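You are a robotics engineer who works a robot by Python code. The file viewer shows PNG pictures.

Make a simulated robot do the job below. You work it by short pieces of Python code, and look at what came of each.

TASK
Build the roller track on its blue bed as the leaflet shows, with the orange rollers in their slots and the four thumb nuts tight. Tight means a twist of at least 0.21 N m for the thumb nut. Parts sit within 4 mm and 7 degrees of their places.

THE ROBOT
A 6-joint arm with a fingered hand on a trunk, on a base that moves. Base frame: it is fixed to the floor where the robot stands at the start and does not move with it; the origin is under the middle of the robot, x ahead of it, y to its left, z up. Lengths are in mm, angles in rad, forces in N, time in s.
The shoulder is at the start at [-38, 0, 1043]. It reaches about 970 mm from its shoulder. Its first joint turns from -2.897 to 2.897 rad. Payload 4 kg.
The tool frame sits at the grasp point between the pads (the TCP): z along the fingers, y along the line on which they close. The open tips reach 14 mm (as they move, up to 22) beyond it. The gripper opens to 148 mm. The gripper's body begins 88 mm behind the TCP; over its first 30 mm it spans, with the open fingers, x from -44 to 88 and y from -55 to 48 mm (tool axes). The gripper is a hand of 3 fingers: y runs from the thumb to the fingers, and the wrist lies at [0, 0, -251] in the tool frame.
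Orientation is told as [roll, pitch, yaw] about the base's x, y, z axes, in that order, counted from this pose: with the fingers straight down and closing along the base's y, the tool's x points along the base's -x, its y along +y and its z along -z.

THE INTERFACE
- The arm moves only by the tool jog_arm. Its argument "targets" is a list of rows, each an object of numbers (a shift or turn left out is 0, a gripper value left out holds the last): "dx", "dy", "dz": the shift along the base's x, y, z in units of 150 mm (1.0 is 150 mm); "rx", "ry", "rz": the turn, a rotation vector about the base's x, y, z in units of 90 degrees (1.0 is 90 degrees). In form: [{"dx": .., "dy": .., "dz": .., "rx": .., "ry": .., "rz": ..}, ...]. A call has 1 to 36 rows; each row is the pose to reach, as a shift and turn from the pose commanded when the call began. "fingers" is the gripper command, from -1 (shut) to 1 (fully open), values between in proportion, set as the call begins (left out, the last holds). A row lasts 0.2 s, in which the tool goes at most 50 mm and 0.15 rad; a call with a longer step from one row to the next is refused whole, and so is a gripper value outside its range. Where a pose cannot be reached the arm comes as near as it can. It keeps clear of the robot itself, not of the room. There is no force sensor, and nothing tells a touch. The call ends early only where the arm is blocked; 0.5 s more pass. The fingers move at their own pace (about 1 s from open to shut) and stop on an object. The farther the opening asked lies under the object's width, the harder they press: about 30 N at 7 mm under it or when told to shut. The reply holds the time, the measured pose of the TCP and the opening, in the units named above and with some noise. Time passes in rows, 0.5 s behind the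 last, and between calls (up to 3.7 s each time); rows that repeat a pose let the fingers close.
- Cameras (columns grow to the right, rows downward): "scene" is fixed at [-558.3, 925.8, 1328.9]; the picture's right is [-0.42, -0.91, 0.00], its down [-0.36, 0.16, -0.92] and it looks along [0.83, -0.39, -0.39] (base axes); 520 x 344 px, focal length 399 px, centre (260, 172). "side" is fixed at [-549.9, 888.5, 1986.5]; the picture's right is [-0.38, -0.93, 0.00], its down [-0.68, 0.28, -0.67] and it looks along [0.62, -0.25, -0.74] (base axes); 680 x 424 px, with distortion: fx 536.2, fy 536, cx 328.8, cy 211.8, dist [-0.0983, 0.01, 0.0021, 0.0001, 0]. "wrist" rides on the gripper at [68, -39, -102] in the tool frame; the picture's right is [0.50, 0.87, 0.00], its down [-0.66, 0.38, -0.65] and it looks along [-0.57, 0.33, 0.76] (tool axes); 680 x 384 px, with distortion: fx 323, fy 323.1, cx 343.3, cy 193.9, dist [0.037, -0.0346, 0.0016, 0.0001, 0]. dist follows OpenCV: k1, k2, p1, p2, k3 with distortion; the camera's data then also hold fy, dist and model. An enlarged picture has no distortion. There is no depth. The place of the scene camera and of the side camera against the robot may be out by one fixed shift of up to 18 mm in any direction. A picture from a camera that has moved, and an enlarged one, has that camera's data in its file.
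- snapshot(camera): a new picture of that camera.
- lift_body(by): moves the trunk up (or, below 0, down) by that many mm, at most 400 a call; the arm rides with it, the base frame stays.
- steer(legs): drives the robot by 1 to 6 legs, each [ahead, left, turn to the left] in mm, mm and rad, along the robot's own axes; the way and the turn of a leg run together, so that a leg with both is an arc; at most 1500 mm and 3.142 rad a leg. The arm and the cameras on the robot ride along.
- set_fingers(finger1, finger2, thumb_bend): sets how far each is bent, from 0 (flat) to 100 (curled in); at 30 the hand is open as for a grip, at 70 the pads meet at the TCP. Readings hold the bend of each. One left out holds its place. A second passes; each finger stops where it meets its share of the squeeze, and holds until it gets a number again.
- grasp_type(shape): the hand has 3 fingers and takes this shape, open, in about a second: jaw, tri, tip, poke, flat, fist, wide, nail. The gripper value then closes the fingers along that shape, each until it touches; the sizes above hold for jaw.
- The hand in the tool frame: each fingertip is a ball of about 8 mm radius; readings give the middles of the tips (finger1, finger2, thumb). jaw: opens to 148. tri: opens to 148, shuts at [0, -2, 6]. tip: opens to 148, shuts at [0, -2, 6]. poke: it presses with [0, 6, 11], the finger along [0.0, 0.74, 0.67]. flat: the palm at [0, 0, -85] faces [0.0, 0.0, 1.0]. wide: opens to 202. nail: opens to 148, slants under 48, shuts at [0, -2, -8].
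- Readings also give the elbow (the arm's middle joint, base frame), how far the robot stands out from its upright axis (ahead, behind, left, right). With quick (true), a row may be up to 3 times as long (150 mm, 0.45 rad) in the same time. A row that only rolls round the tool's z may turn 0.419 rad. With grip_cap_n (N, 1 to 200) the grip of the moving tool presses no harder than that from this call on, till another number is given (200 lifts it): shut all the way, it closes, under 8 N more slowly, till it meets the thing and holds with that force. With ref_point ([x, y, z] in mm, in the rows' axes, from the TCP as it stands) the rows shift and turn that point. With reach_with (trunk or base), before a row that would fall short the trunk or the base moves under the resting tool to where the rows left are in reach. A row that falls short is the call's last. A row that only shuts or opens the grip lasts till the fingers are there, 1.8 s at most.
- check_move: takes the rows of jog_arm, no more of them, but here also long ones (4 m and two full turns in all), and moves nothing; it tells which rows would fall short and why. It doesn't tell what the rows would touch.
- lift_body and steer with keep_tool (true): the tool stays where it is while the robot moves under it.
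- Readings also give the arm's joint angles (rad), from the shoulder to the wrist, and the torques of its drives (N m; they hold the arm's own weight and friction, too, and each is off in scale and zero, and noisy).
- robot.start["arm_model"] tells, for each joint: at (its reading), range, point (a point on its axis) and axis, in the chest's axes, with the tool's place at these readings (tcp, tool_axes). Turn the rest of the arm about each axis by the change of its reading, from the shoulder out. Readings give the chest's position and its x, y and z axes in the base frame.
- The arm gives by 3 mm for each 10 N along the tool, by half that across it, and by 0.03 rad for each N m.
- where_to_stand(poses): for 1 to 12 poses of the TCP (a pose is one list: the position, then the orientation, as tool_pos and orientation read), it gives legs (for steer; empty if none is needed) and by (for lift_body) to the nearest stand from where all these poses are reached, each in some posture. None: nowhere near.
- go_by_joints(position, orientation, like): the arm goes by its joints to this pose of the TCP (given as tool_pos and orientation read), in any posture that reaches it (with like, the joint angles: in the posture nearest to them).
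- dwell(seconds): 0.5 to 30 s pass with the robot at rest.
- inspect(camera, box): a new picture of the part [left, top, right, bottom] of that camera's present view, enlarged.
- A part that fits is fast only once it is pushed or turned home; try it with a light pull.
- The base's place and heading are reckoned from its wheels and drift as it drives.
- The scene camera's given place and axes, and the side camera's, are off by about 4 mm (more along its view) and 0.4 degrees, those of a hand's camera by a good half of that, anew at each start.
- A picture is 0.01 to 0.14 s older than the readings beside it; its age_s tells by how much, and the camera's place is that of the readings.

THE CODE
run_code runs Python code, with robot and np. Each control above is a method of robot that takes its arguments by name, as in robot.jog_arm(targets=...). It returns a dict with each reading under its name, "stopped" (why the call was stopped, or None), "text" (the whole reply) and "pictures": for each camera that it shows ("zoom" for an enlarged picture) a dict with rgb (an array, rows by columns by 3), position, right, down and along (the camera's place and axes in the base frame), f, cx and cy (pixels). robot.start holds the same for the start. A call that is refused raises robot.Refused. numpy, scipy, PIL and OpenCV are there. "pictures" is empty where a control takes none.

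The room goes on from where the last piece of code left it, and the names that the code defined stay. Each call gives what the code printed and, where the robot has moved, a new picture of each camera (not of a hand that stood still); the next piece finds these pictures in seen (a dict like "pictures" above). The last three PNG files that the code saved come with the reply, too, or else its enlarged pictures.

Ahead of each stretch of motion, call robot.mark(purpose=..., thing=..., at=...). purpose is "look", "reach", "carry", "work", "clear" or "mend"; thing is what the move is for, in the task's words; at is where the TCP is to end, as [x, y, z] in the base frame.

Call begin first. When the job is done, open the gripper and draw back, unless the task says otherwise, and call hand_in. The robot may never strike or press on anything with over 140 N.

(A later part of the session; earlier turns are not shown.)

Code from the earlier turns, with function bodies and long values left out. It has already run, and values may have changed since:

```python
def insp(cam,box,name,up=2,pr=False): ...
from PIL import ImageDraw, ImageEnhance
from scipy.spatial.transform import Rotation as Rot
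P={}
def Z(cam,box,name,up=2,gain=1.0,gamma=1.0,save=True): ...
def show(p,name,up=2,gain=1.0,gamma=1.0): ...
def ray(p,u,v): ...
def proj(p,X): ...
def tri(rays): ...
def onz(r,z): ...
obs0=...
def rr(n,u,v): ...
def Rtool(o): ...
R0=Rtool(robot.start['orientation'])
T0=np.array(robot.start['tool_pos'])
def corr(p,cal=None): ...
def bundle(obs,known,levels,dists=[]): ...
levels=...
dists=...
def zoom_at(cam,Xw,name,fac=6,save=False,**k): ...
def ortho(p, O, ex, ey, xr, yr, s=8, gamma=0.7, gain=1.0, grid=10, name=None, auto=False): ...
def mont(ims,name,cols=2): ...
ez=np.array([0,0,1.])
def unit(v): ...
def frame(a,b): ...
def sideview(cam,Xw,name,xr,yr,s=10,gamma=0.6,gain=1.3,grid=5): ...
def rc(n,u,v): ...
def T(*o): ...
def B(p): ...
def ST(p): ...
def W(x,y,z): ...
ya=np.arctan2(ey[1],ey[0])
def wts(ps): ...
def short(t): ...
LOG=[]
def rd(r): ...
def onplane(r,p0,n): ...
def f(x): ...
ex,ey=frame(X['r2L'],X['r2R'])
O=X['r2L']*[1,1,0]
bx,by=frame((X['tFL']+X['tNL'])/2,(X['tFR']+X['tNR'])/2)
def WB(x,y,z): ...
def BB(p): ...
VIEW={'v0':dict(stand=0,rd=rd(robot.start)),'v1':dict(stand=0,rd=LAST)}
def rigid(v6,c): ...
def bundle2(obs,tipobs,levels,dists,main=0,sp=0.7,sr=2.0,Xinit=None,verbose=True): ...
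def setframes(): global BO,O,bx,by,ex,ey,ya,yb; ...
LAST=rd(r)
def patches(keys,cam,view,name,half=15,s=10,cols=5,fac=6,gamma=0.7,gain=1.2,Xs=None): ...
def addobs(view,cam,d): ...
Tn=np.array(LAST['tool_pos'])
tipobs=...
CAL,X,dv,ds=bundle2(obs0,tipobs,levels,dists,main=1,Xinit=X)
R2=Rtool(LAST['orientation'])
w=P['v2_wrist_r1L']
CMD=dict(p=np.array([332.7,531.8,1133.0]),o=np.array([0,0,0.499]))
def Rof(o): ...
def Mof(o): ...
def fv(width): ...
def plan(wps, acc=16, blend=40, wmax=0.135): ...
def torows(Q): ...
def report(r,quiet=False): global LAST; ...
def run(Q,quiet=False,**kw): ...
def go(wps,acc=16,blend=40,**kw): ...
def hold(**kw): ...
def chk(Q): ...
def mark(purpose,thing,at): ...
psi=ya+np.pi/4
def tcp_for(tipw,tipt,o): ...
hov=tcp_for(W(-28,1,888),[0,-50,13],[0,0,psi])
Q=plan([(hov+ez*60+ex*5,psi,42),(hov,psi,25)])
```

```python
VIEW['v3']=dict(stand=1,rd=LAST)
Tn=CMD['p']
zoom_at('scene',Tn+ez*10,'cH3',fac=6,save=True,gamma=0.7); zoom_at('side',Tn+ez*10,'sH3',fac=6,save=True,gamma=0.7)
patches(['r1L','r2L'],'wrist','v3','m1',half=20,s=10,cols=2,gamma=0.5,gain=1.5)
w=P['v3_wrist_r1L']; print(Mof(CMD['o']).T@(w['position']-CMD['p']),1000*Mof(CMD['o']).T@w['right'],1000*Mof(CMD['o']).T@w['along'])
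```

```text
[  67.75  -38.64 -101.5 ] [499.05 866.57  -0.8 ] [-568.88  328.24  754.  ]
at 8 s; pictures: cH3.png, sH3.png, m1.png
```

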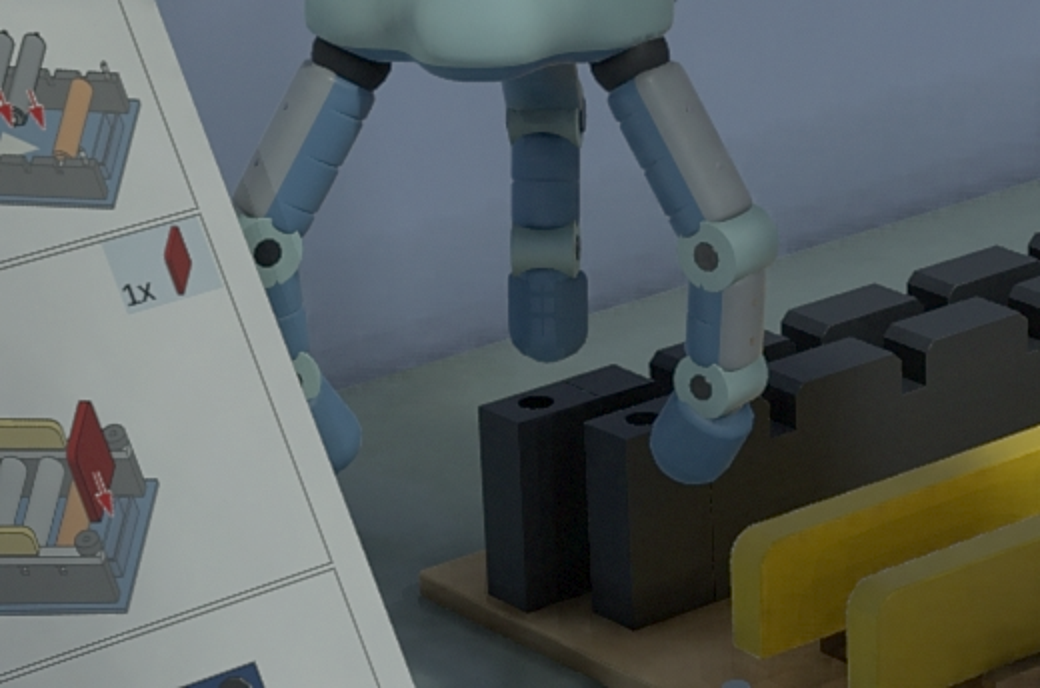

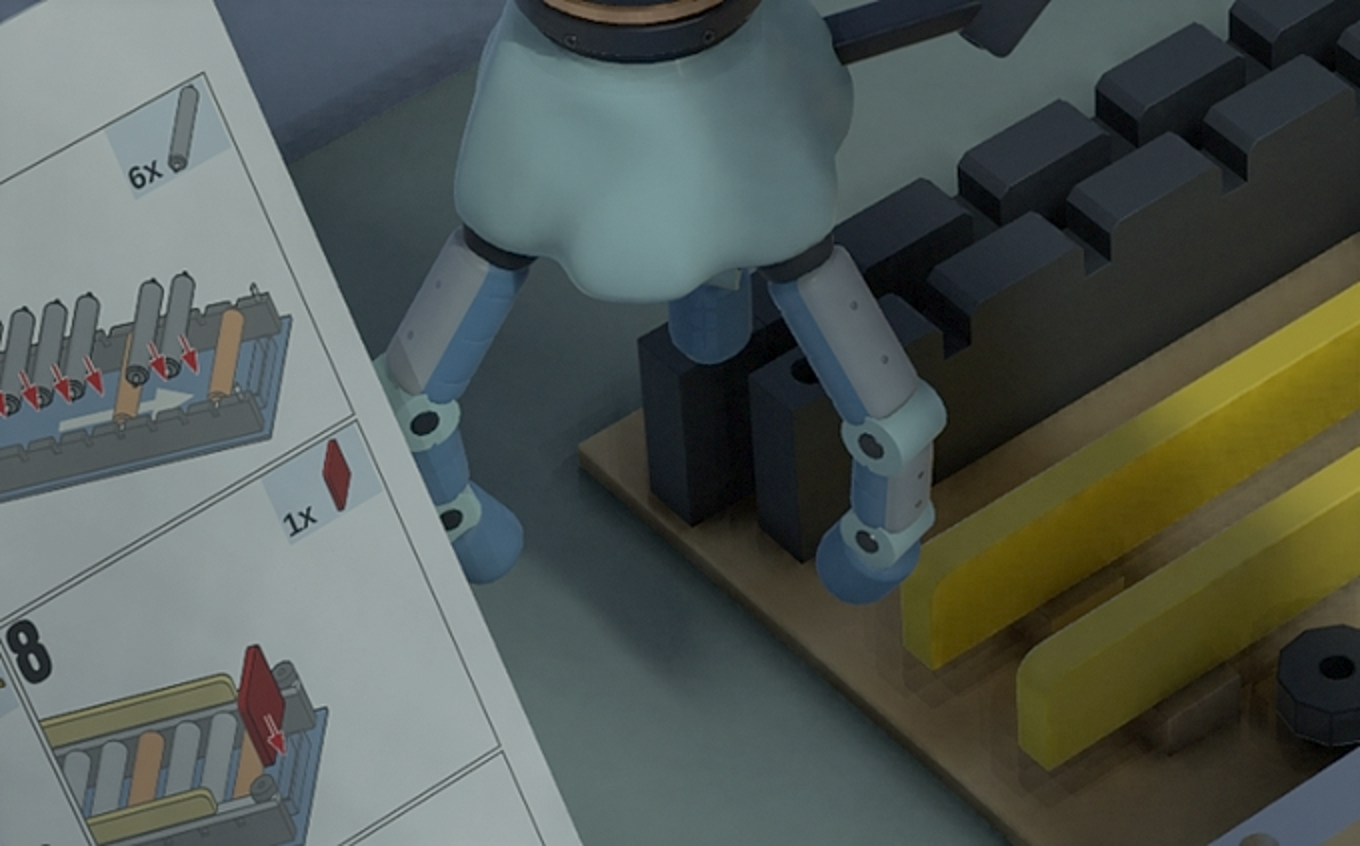

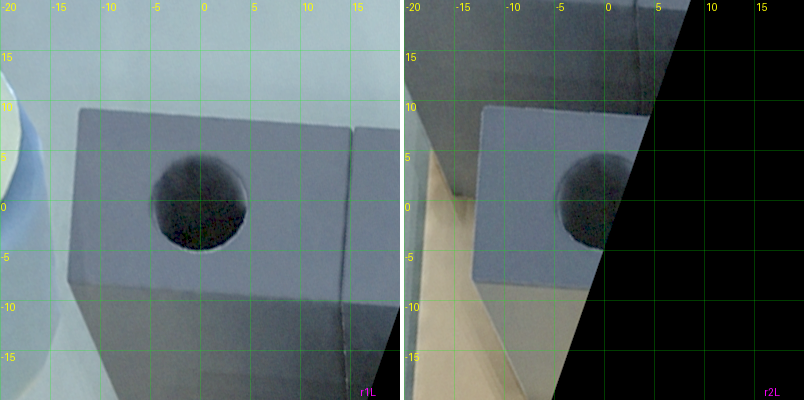

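```python
addobs('v3','wrist',{'r1L':(-0.1,-0.15),'r2L':(0.1,-0.1)})
def fing(Xw,i):
    q=Mof(CMD['o']).T@(Xw-CMD['p']); a=np.radians([30,150,270][i]); u=np.array([np.cos(a),np.sin(a)]); v=np.array([-u[1],u[0]])
    return np.array([q[:2]@u,q[:2]@v,q[2]])
for n,i,o in [('j1',0,[('cH3',706,256),('sH3',870,445)]),('j2',0,[('cH3',701,387),('sH3',867,541)]),('j1',1,[('cH3',267,252),('sH3',425,423)]),('base',0,[('cH3',630,65),('sH3',797,255)]),('tip',0,[('cH3',688,447),('sH3',856,565)]),('tipT',2,[('cH3',548,325),('sH3',710,325)])]:
    x,e=T(*o); print(n,fing(x,i),e)
def sideon(p,i,name=None,rng=(-10,100),zr=(-25,100),s=5,lat=0):
    a=np.radians([30,150,270][i]); M=Mof(CMD['o']); u=M@np.array([np.cos(a),np.sin(a),0]); v=M@np.array([-np.sin(a),np.cos(a),0])
    return ortho(p,CMD['p']+v*lat,u,-M[:,2],rng,zr,s=s,gamma=0.6,name=name)
mont([sideon(P['cH3'],0,s=6),sideon(P['cH3'],1,s=6)],'m1')
```

```text
j1 [ 65.2   10.84 -48.07] [0.17, 0.17]
j2 [ 62.01  10.14 -14.38] [0.04, 0.04]
j1 [ 66.11 -10.85 -48.5 ] [0.1, 0.1]
base [ 40.49   3.41 -88.68] [0.53, 0.53]
tip [52.21  2.75  5.5 ] [0.13, 0.13]
tipT [48.13 -0.1   2.86] [0.0, 0.0]
at 8 s; pictures: m1.png
```

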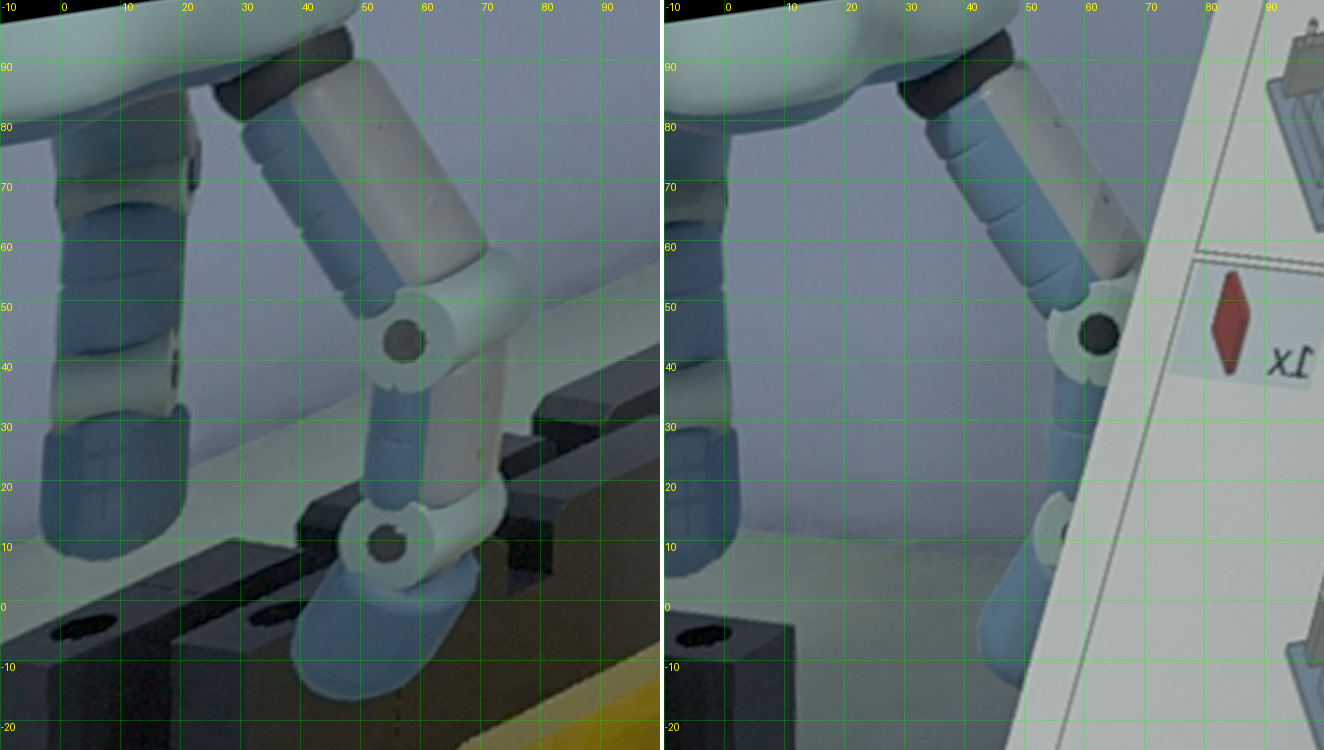

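```python
r=report(robot.set_fingers(finger1=62,finger2=62,thumb_bend=32))
tt=np.array(r['fingertips'][2]); psi=ya+np.radians(60); o=[0,0,psi]
def th(x,y,z): return tcp_for(W(x,y,z),tt,o)
print(B(th(-28.5,0,826)))
Q=plan([(th(-28.5,-1,880),psi,20),(th(-28.5,-1,826),psi,16,4)],blend=8); chk(Q)
run(Q)
mark('work','rail',th(-18,63,826))
go([(th(-27,10,826),psi,6),(th(-24,25,826),psi,6)]);
Tn=W(0,20,850)
zoom_at('scene',Tn,'t1',fac=6,save=True,gamma=0.6); zoom_at('side',Tn,'t2',fac=6,save=True,gamma=0.6);
```

```text
t 9.2 stop None pos [510.3, 598.5, 899.8] err [-0.22 -0.26 -1.2 ] rot [ 2.68  0.9  -0.93]  w 80.4 
  tips [[19.3, 11.0, 4.8], [-20.0, 10.9, 6.0], [0.1, -81.6, 5.9]] bend [62.0, 62.0, 33.0] q [0.023, 0.777, 0.0, 1.403, 0.007, 0.848, -2.206] tau [-0.39, -17.39, 0.17, -7.08, 0.03, -0.07, -0.08]
[-69.39 -70.62 831.9 ]
check 9 every row is in reach
t 11.3 stop None pos [473.3, 593.6, 832.7] err [0.02 1.   0.8 ] rot [ 3.92 -0.8  -2.73]  w 80.4 
  tips [[19.3, 11.0, 4.8], [-20.0, 10.9, 6.0], [0.1, -81.6, 5.9]] bend [62.0, 62.0, 33.0] q [0.002, 0.827, 0.0, 1.557, 0.003, 0.644, -2.447] tau [-0.08, -17.99, -0.12, -6.39, 0.11, -0.1, -0.05]
t 12.8 stop None pos [499.7, 597.1, 831.0] err [ 0.34  0.48 -0.9 ] rot [ 3.92 -0.8  -2.73]  w 88.2 
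  tips [[19.3, 11.0, 4.8], [-20.0, 10.9, 6.0], [-0.5, -90.2, 3.2]] bend [62.0, 62.0, 31.0] q [0.017, 0.876, 0.0, 1.442, 0.007, 0.71, -2.463] tau [-0.34, -18.07, 0.24, -6.55, 0.0, -0.12, -0.02]
at 13 s; pictures: scene, wrist, side, t1.png, t2.png
```

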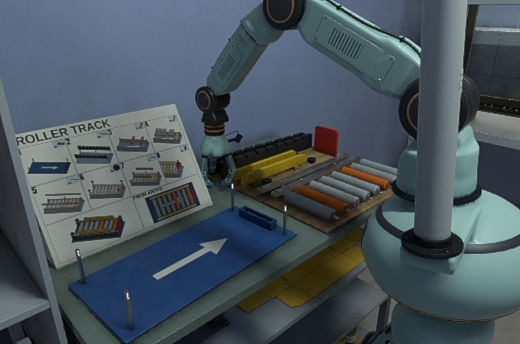

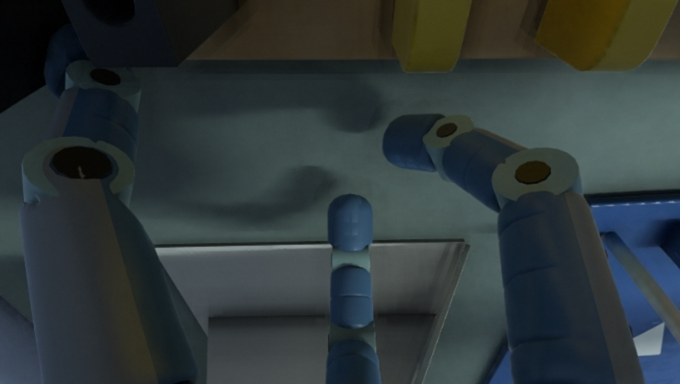

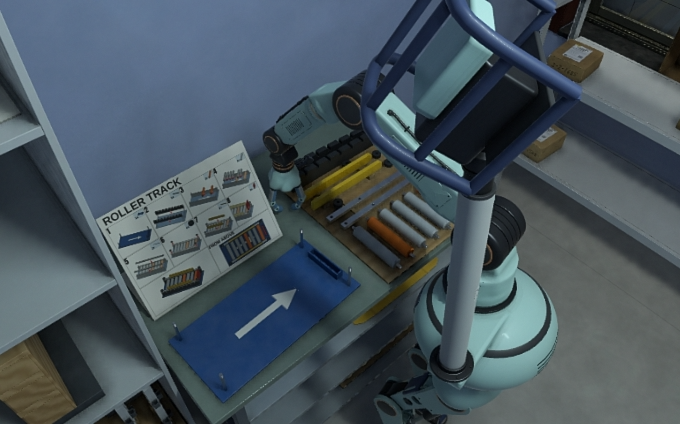

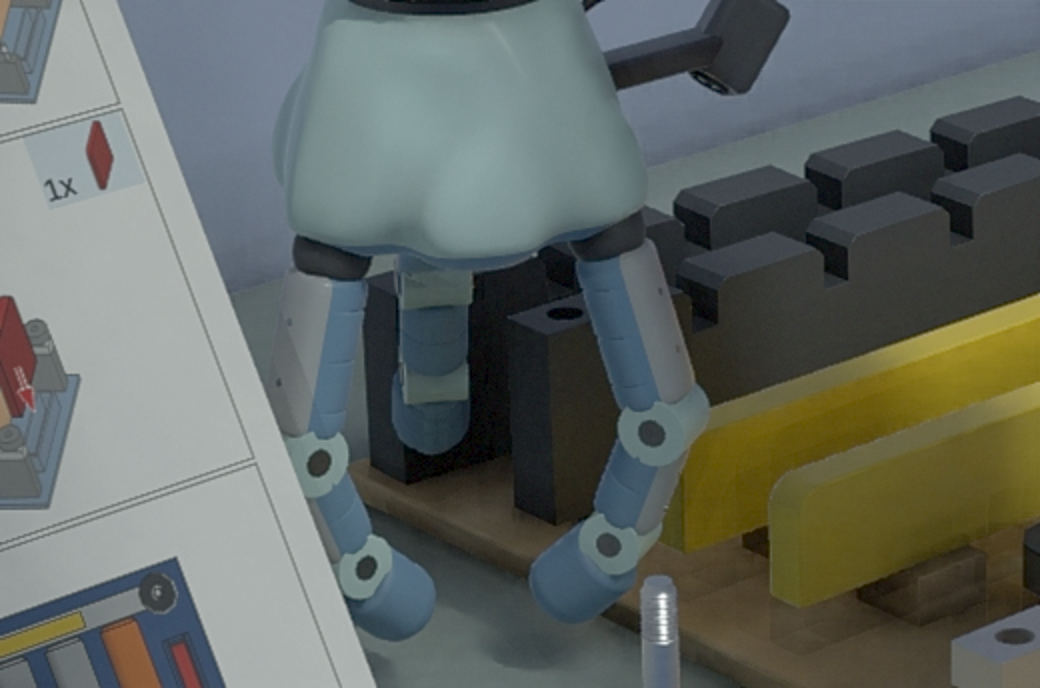

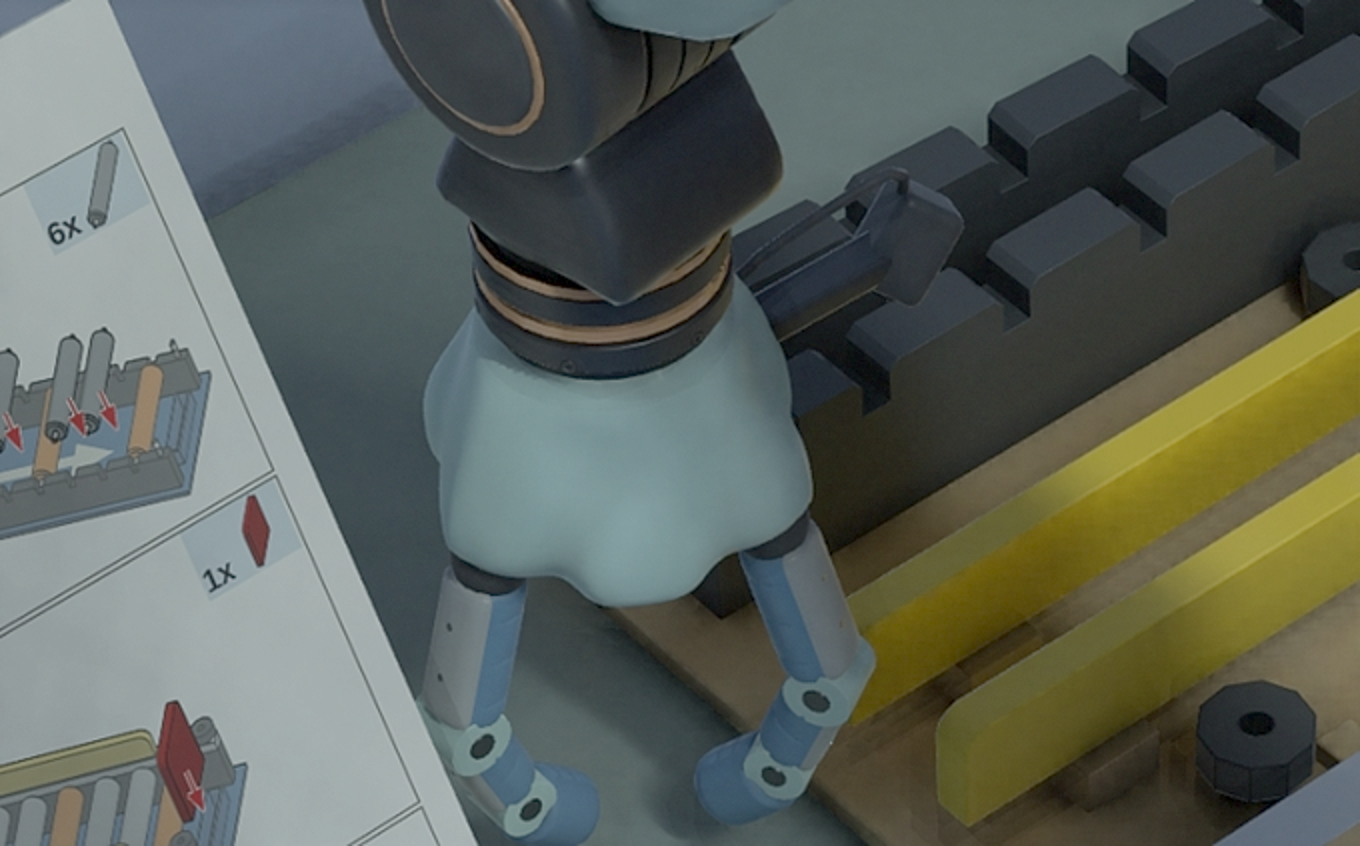

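```python
zb=X['r1L'][2]-54.3; print(zb)
print('r1 corner',B(onz(rc('t1',410,483),zb)),'r2 corner',B(onz(rc('t1',556,523),zb)),'before',B(onz(rc('cH3',529,612),zb)),B(onz(rc('cH3',636,628),zb)))
print('thumb',B(CMD['p']+Mof(CMD['o'])@np.array(LAST['fingertips'][2])))
print('board far edge',B(onz(rc('cH3',421,573),zb)),B(onz(rc('sH3',580,445),zb)))
zoom_at('side',W(200,10,860),'t3',fac=5)
ortho(P['t3'],W(0,0,X['r1L'][2]),ex,ey,(20,300),(-30,70),s=5,gamma=0.6,gain=1.4,name='m1');
```

```text
810.0539893173145
r1 corner [-23.07  41.05 810.05] r2 corner [-11.23  -7.05 810.05] before [-24.99  20.43 810.05] [-10.95  -7.56 810.05]
thumb [-20.22  32.75 828.7 ]
board far edge [-30.15  61.78 810.05] [-29.44  62.89 810.05]
at 13 s; pictures: m1.png
```

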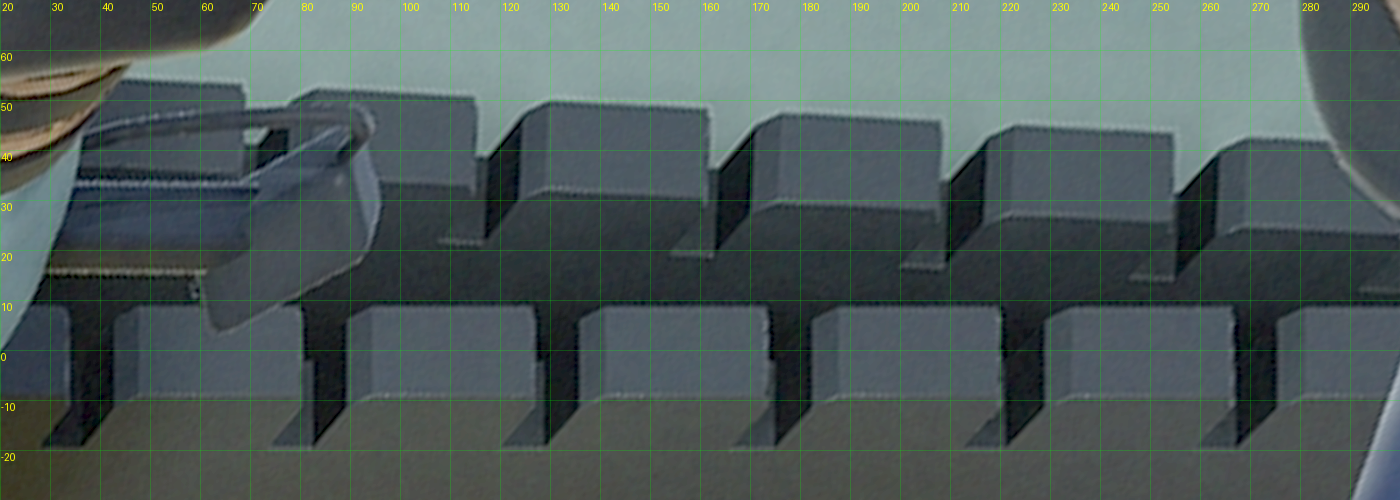

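```python
p1=CMD['p']+ey*29+ex*3
mark('work','rail',p1)
go([(p1,None,8)],quiet=True)
ZR=X['r2L'][2]; LH=np.linalg.norm(X['r2L']-X['r2R']); yawR=ya-np.pi/2
g=W(LH/2,-5.7,ZR-17+6)
hov=g+ez*48
Q=plan([(p1-ey*5+ez*25,None,20,8),(p1-ey*5+ez*85+ex*15,None,35),(hov+ez*25-ex*30,yawR+0.1,45),(hov,yawR,20)]); chk(Q)
mark('reach','rail',g)
run(Q,fingers=fv(38))
zoom_at('side',W(200,10,880),'t3',fac=4,save=True,gamma=0.6)
zoom_at('scene',W(120,10,870),'t1',fac=4,save=True,gamma=0.6);
```

```text
check 24 every row is in reach
t 19.5 stop None pos [623.3, 356.3, 901.2] err [ 0.47  1.5  -0.25] rot [-0.95  2.84 -2.73]  w 36.6 
  tips [[22.8, 12.8, 5.4], [-22.9, 13.0, 6.5], [-0.8, -27.6, 6.2]] bend [60.0, 60.0, 60.0] q [0.454, 0.913, 0.0, 1.141, 0.058, 0.991, -0.309] tau [0.78, -18.5, 0.47, -7.54, 0.1, 0.1, -0.11]
at 20 s; pictures: scene, wrist, side, t3.png, t1.png
```

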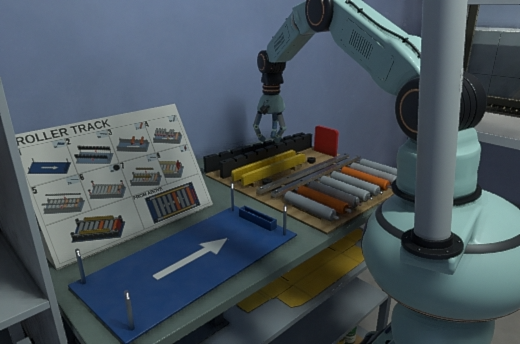

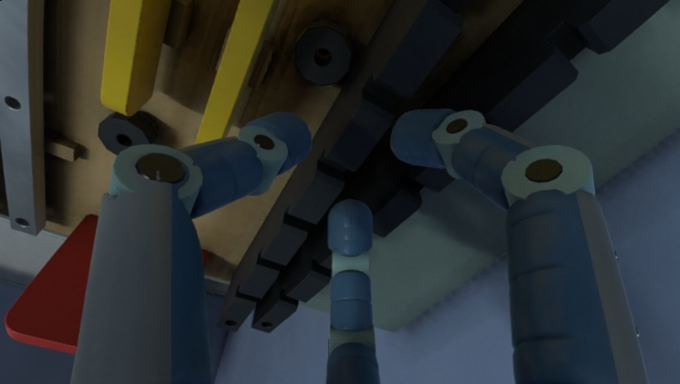

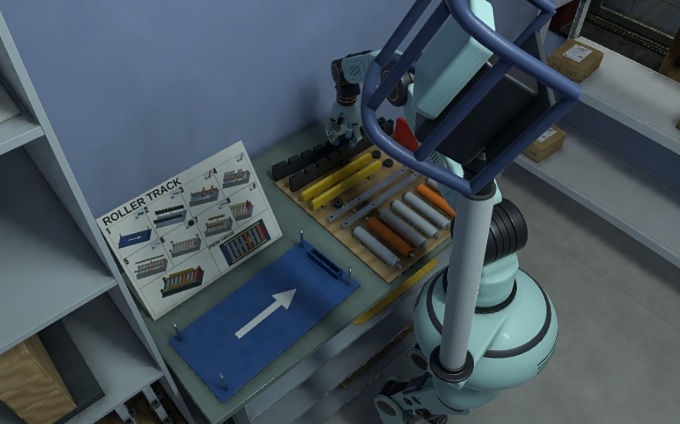

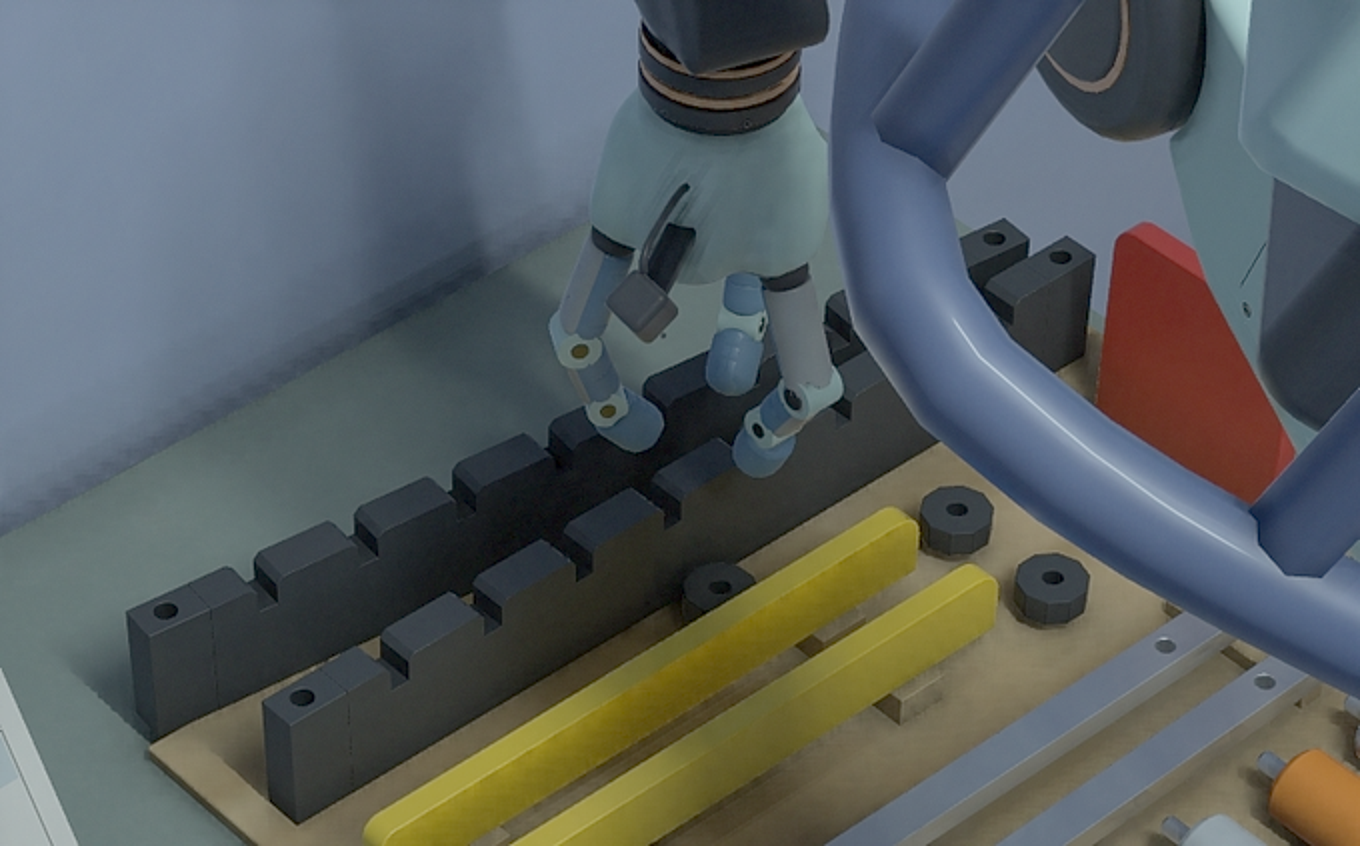

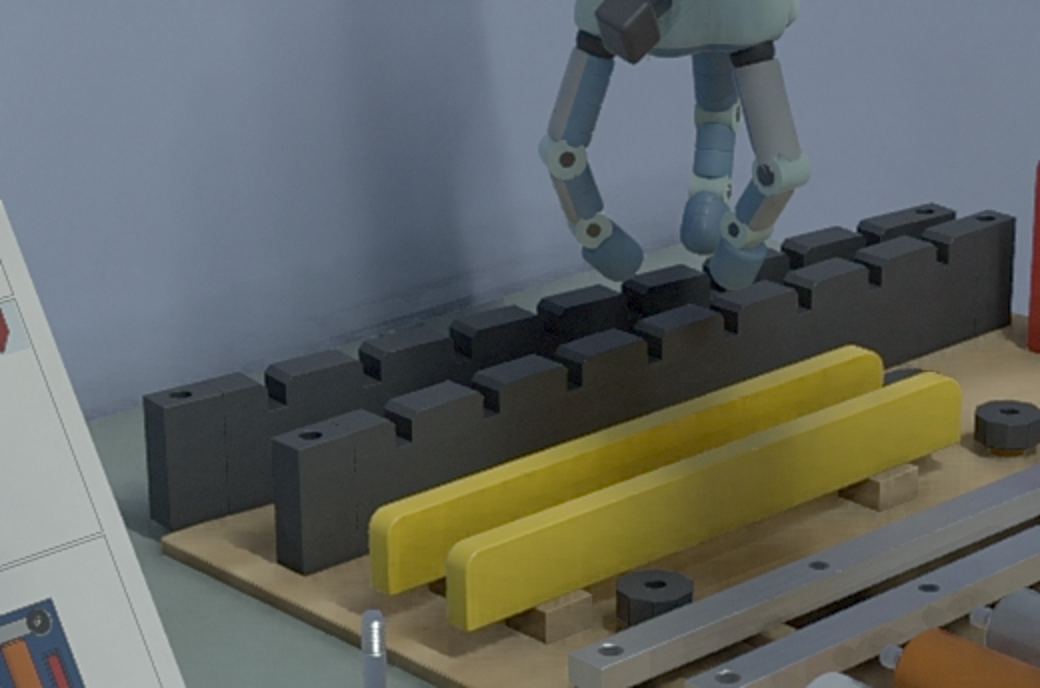

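```python
VIEW['v4']=dict(stand=1,rd=LAST)
r1L=onz(rc('t3',166,611),ZR); r1R=onz(rc('t3',994,238),ZR)
print(B(r1L),B(r1R),'r2',B(onz(rc('t3',302,697),ZR)),B(onz(rc('t3',1060,257),ZR)), B(T(('t3',166,611),('t1',181,395))[0]))
patches(['nB','nD','s1r','s1R','r2R'],'wrist','v4','m1',half=18,s=8,cols=5,gamma=0.5,gain=1.3)
w=P['v4_wrist_nB']; print(Mof(CMD['o']).T@(w['position']-CMD['p']),1000*Mof(CMD['o']).T@w['right'],1000*Mof(CMD['o']).T@w['along'])
def wpic(name='wnow'):
    p=dict(robot.snapshot(camera='wrist')['pictures']['wrist'],cam='wrist',up=1); P[name]=p; return p
p=Z('wrist',[240,0,520,240],'wz',save=False)
ortho(p,W(0,0,ZR),ex,ey,(150,280),(-25,65),s=8,gamma=0.45,gain=1.5,name='m2');
```

```text
[ -9.68  71.88 864.45] [394.96  26.94 864.45] r2 [  0.12   0.16 864.45] [406.84  -0.39 864.45] [ -9.49  72.15 864.15]
[  66.62  -38.39 -100.35] [500.46 865.77   2.5 ] [-564.9  324.3  758.8]
at 20 s; pictures: m1.png, m2.png
```

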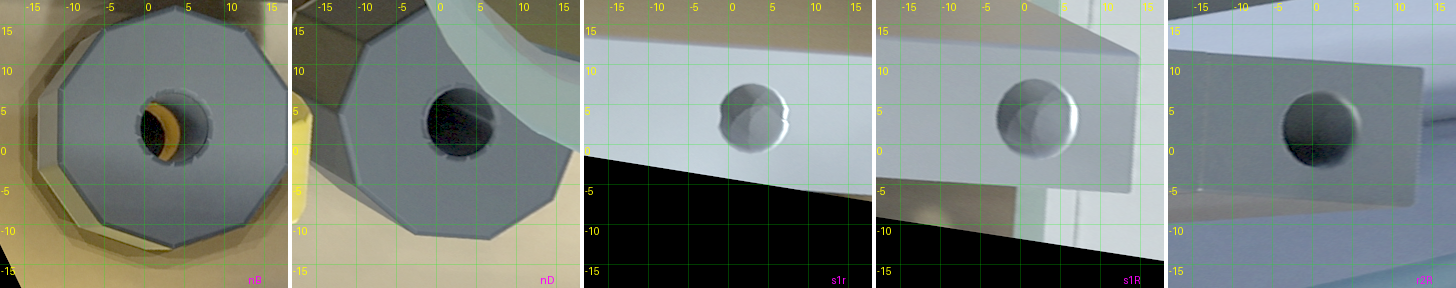

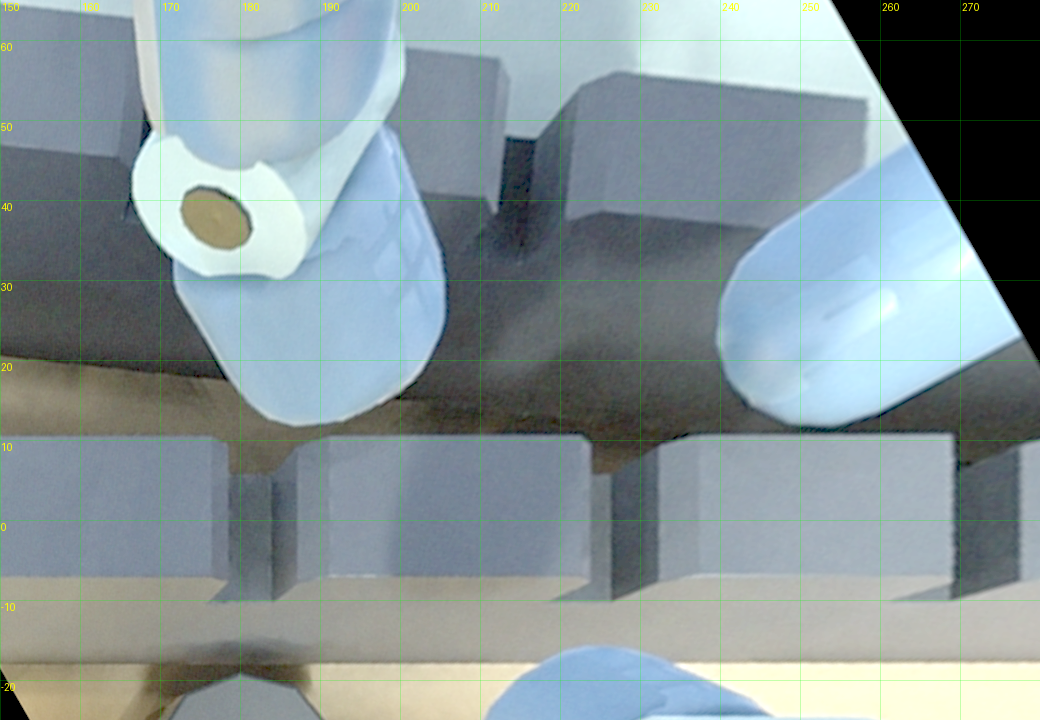

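```python
addobs('v4','wrist',{'nB':(3.7,2.3),'nD':(3.0,2.8),'s1r':(3.0,3.3),'s1R':(2.2,3.3),'r2R':(1.3,1.9)})
for k in ['j1','j2','j3','sc1','sc2','sc3','sc4']: pass
CAL,X,dv,ds=bundle2(obs0,tipobs,levels,dists,main=1,Xinit=X); Oold=(O.copy(),ex.copy()); setframes()
print(np.linalg.norm(X['tFL']-X['tFR']),[ (k,X[k]) for k in ['r1L','s2R','tFL','tNR','aTip']],O-Oold[0])
for i,o in [(0,[('t3',580,351),('t1',567,159)]),(0,[('t3',608,412),('t1',594,230)]),(2,[('t3',759,430),('t1',733,230)]),(2,[('t3',793,397),('t1',766,175)])]:
    x,e=T(*o); print(i,fing(x,i),e)
print(B(CMD['p']))
```

```text
cost 30.106510638414647 360 1.8502633175308647 {'scene': array([ 5.84, 11.16, -4.7 ,  2.27, -2.89,  2.28]), 'side': array([ 1.17, 10.95, -4.61, -2.12,  0.41, -5.89]), 'wrist': array([-3.32, -0.77,  0.14,  2.69,  1.9 ,  4.69])} [ 3.39 10.73 -3.91] {0: array([-0.66,  2.33, -0.19,  0.36,  0.25, -1.89])}
v0 [-0.22 -0.21  0.86  1.17 -0.91  0.8 ]
v1 [ 0.22  0.21 -1.02  0.49  1.53 -0.83]
v2 [ 0.01 -0.24  0.2  -0.94 -0.18  0.34]
v3 [ 0.31 -0.26 -0.07 -0.09 -0.02 -0.2 ]
v4 [-0.32  0.5  -0.01  0.07  0.03 -0.06]
sd wrist [0.71 0.78 0.76 1.9  2.14 2.42] sd pts {'tFL': array([1.82, 1.87, 1.  ]), 'tNR': array([1.04, 1.02, 0.99]), 's1R': array([1.13, 1.19, 1.02])}
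410.18445990201843 [('r1L', array([588.54, 570.28, 862.46])), ('s2R', array([501.32,  79.33, 827.68])), ('tFL', array([185.09, 985.99, 888.4 ])), ('tNR', array([176.16, 538.14, 888.41])), ('aTip', array([218.88, 669.51, 808.71]))] [ 1.91 -1.07  0.  ]
0 [ 53.95  -8.06 -40.49] [0.06, 0.06]
0 [42.7  -8.48 -8.67] [0.07, 0.07]
2 [ 35.63   7.54 -12.62] [0.22, 0.22]
2 [ 53.76   7.6  -40.52] [0.08, 0.08]
[202.07  -7.03 901.45]
at 20 s; pictures: none, as the robot has not moved
```

```python
import inspect as _i
ZR=X['r2L'][2]; LH=410.; yawR=ya-np.pi/2
rc2=(X['r2L']+X['r2R'])/2
g=rc2-ey*6.3+ez*(-17+6)
mark('reach','rail',g)
go([(g+ez*30,yawR,14,10),(g,yawR,9)])
hold(fingers=-1)
zoom_at('side',W(200,10,870),'t3',fac=4,save=True,gamma=0.6)
zoom_at('scene',W(120,10,870),'t1',fac=4,save=True,gamma=0.6);
```

```text
t 21.0 stop None pos [628.1, 353.5, 870.5] err [ 3.6   1.38 18.99] rot [  6.38 -22.12   0.95]  w 39.8 
  tips [[21.3, 10.9, 4.4], [-21.0, 11.0, 4.1], [-0.8, -27.6, 6.2]] bend [62.0, 62.0, 60.0] q [0.457, 0.969, 0.0, 1.134, 0.068, 0.92, -0.321] tau [0.32, -0.03, 0.35, 4.56, -0.28, 0.26, -0.07]
t 22.5 stop None pos [626.8, 352.7, 868.7] err [ 2.3   0.58 17.19] rot [  5.45 -25.6    1.98]  w 27.3 
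  tips [[22.2, 11.0, 3.0], [-20.6, 11.0, 3.3], [0.1, -10.1, 5.4]] bend [62.0, 62.0, 68.0] q [0.457, 0.967, 0.0, 1.141, 0.068, 0.913, -0.321] tau [-0.37, -1.24, 0.03, 3.96, -0.12, 0.42, -0.11]
at 23 s; pictures: scene, wrist, side, t3.png, t1.png
```

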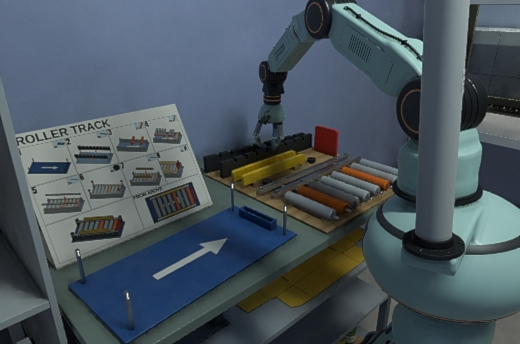

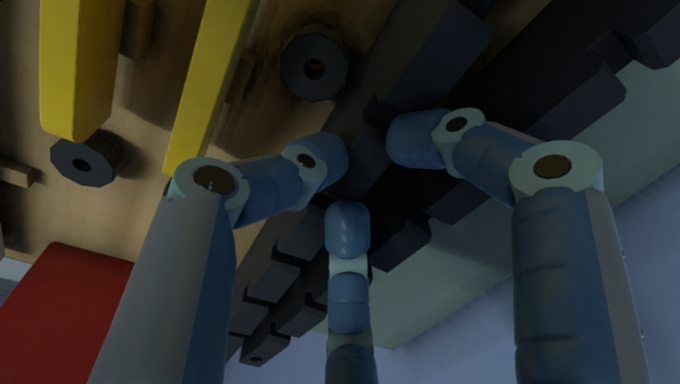

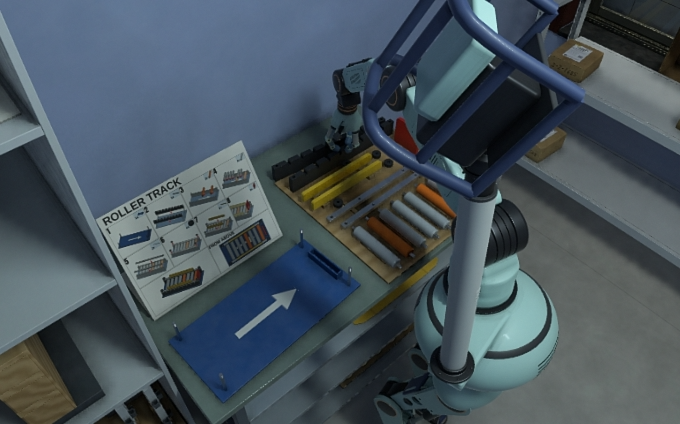

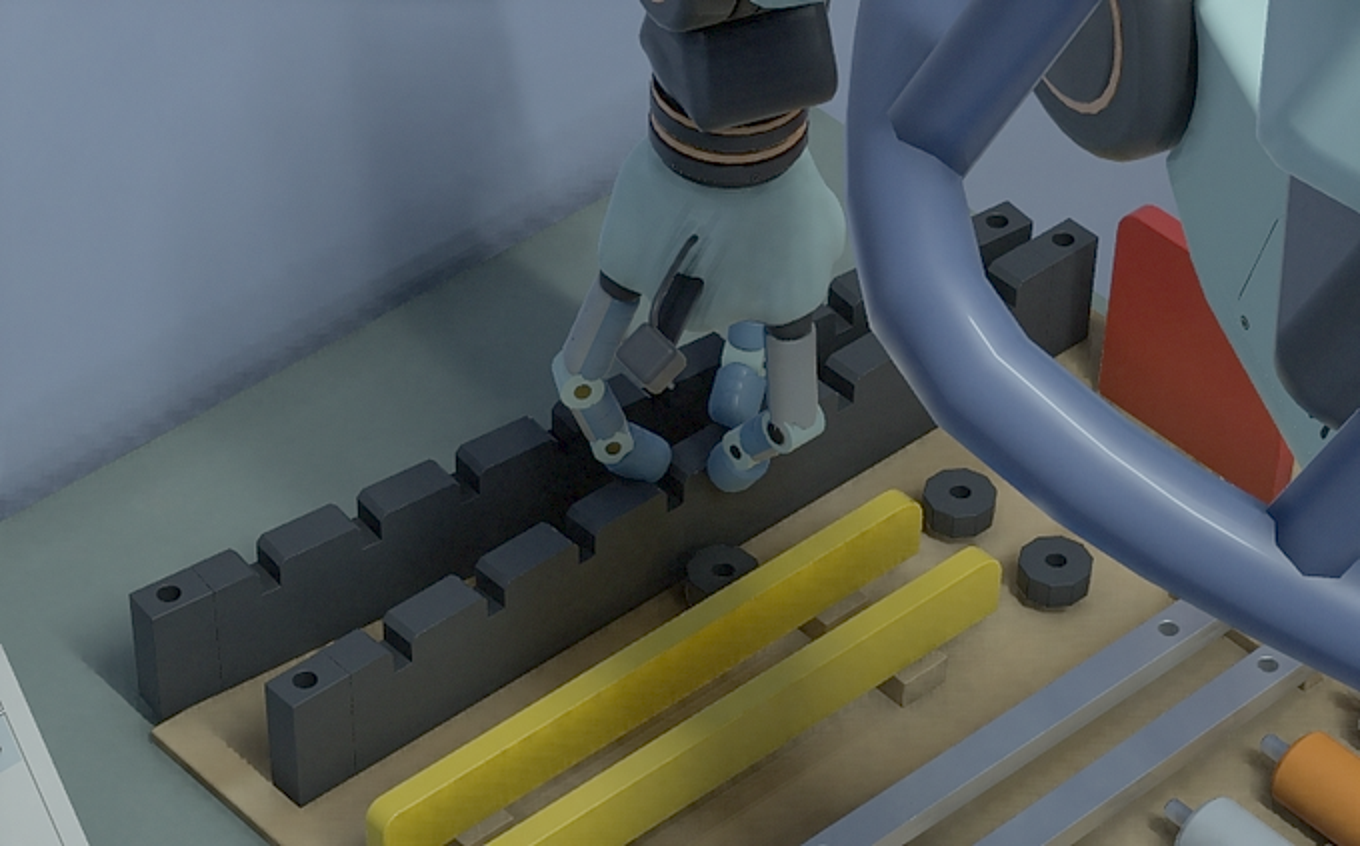

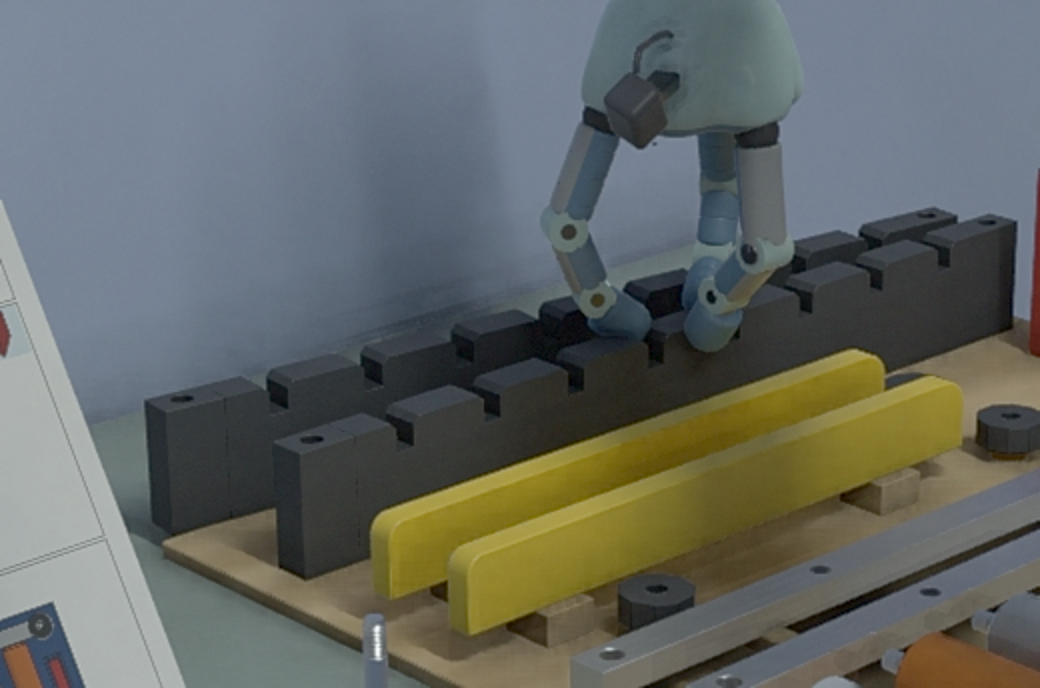

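```python
g=rc2+ey*6.5+ez*(-17+6)
mark('mend','rail',g)
p0=CMD['p'].copy()
go([(p0+ez*33,None,12,5),(g+ez*33,None,8,5),(g+ez*22,None,6)],fingers=fv(38))
def tipsW(r=None):
    r=r or LAST; return np.array(r['tool_pos'])+np.array(r['fingertips'])@Rtool(r['orientation']).T
print([B(t) for t in tipsW()])
p=Z('wrist',[240,0,520,280],'wz',save=False)
ortho(p,W(0,0,ZR),ex,ey,(150,280),(-35,65),s=8,gamma=0.45,gain=1.5,name='m2');
```

```text
t 24.1 stop None pos [639.4, 356.9, 875.6] err [2.76 0.71 2.09] rot [-3.48  0.94  0.94]  w 37.8 
  tips [[24.0, 13.6, 6.3], [-22.5, 14.5, 6.2], [0.3, -27.3, 5.7]] bend [59.0, 60.0, 59.0] q [0.45, 1.0, 0.0, 1.047, 0.054, 0.997, -0.304] tau [0.65, -19.07, 0.18, -7.15, 0.08, -0.05, -0.01]
[array([181.36,  22.91, 869.2 ]), array([227.86,  23.85, 869.44]), array([205.1 , -17.97, 869.95])]
at 24 s; pictures: scene, wrist, side, m2.png
```

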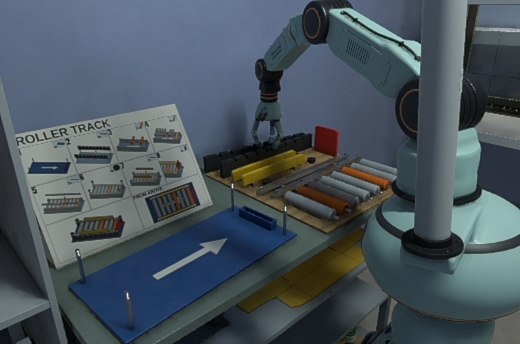

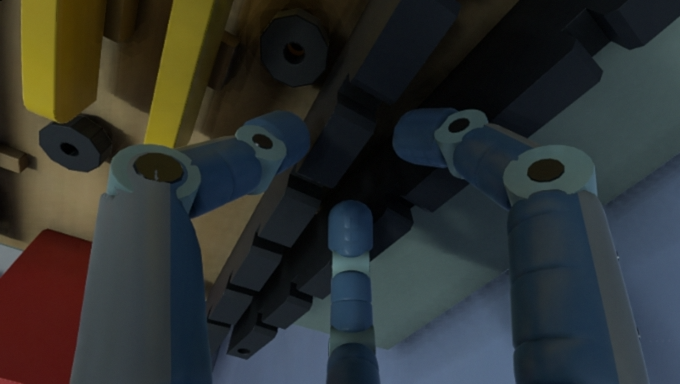

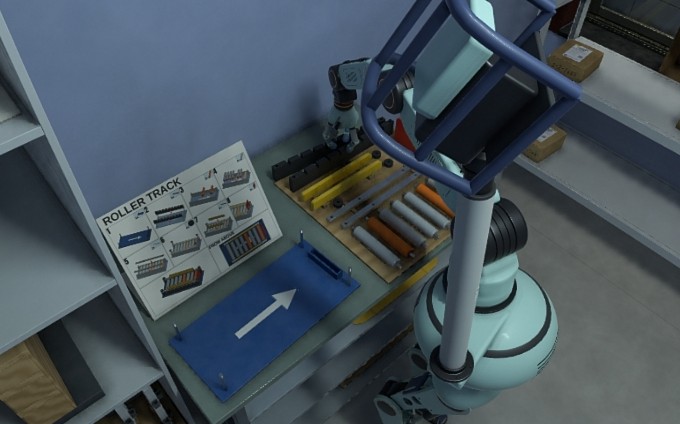

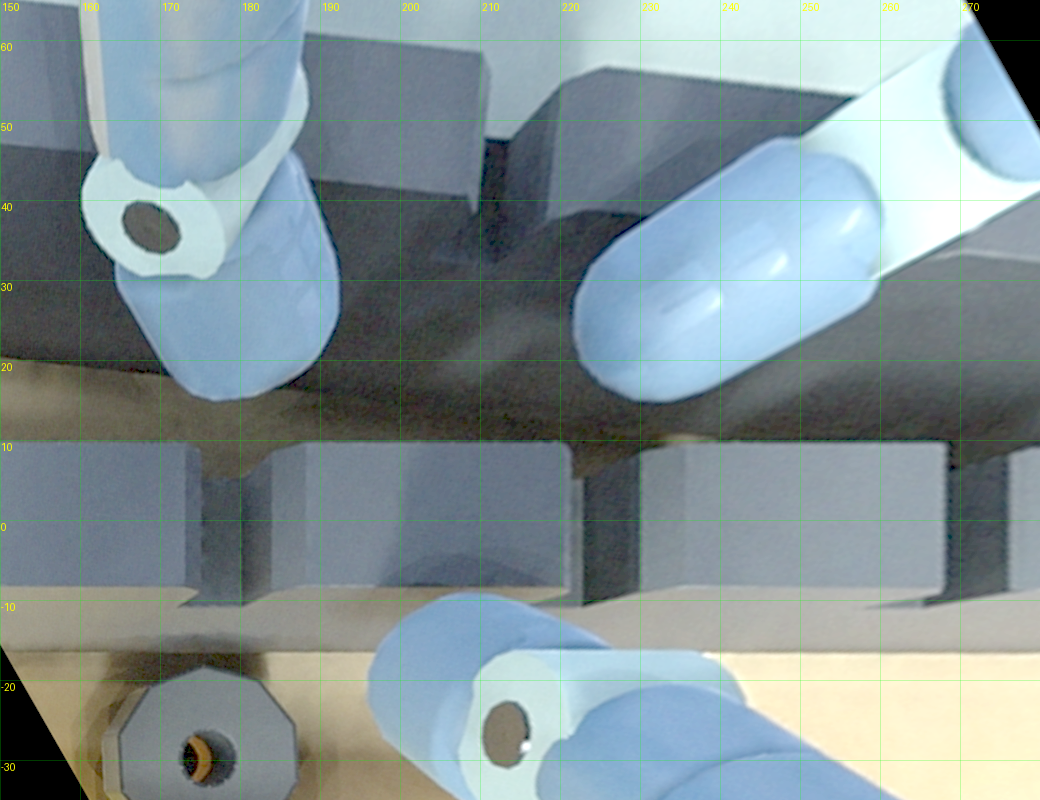

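```python
g=rc2+ey*5.2+ez*(-17+6)
mark('reach','rail',g)
go([(g+ez*16,None,5,3),(g,None,7)])
print([B(t) for t in tipsW()])
def err(): return np.array(LAST['tool_pos'])-CMD['p']
if err()[2]<4:
    hold(fingers=-1); print([B(t) for t in tipsW()])
zoom_at('side',W(200,10,870),'t3',fac=4,save=True,gamma=0.6);
```

```text
t 25.2 stop None pos [635.3, 357.9, 851.8] err [-0.1   2.13  0.29] rot [-3.48  0.94  0.94]  w 37.7 
  tips [[24.0, 13.6, 6.3], [-22.8, 12.8, 6.0], [0.3, -27.3, 5.7]] bend [59.0, 60.0, 59.0] q [0.447, 1.028, 0.0, 1.058, 0.056, 0.958, -0.302] tau [0.48, -19.53, -0.22, -7.16, 0.14, -0.18, -0.02]
[array([179.11,  19.34, 845.4 ]), array([225.91,  18.59, 845.84]), array([202.84, -21.53, 846.15])]
t 26.3 stop None pos [636.2, 357.8, 852.6] err [0.8  2.03 1.09] rot [-2.84 -0.96  0.94]  w 21.7 
  tips [[12.0, 8.4, 7.3], [-16.2, 8.6, 6.0], [1.1, -23.6, 6.0]] bend [66.0, 64.0, 62.0] q [0.447, 1.03, 0.0, 1.054, 0.056, 0.958, -0.304] tau [1.39, -18.91, -0.06, -7.19, -0.03, 0.11, -0.03]
[array([191.49,  14.99, 845.26]), array([219.69,  15.21, 846.65]), array([202.42, -17.  , 846.6 ])]
at 26 s; pictures: scene, wrist, side, t3.png
```

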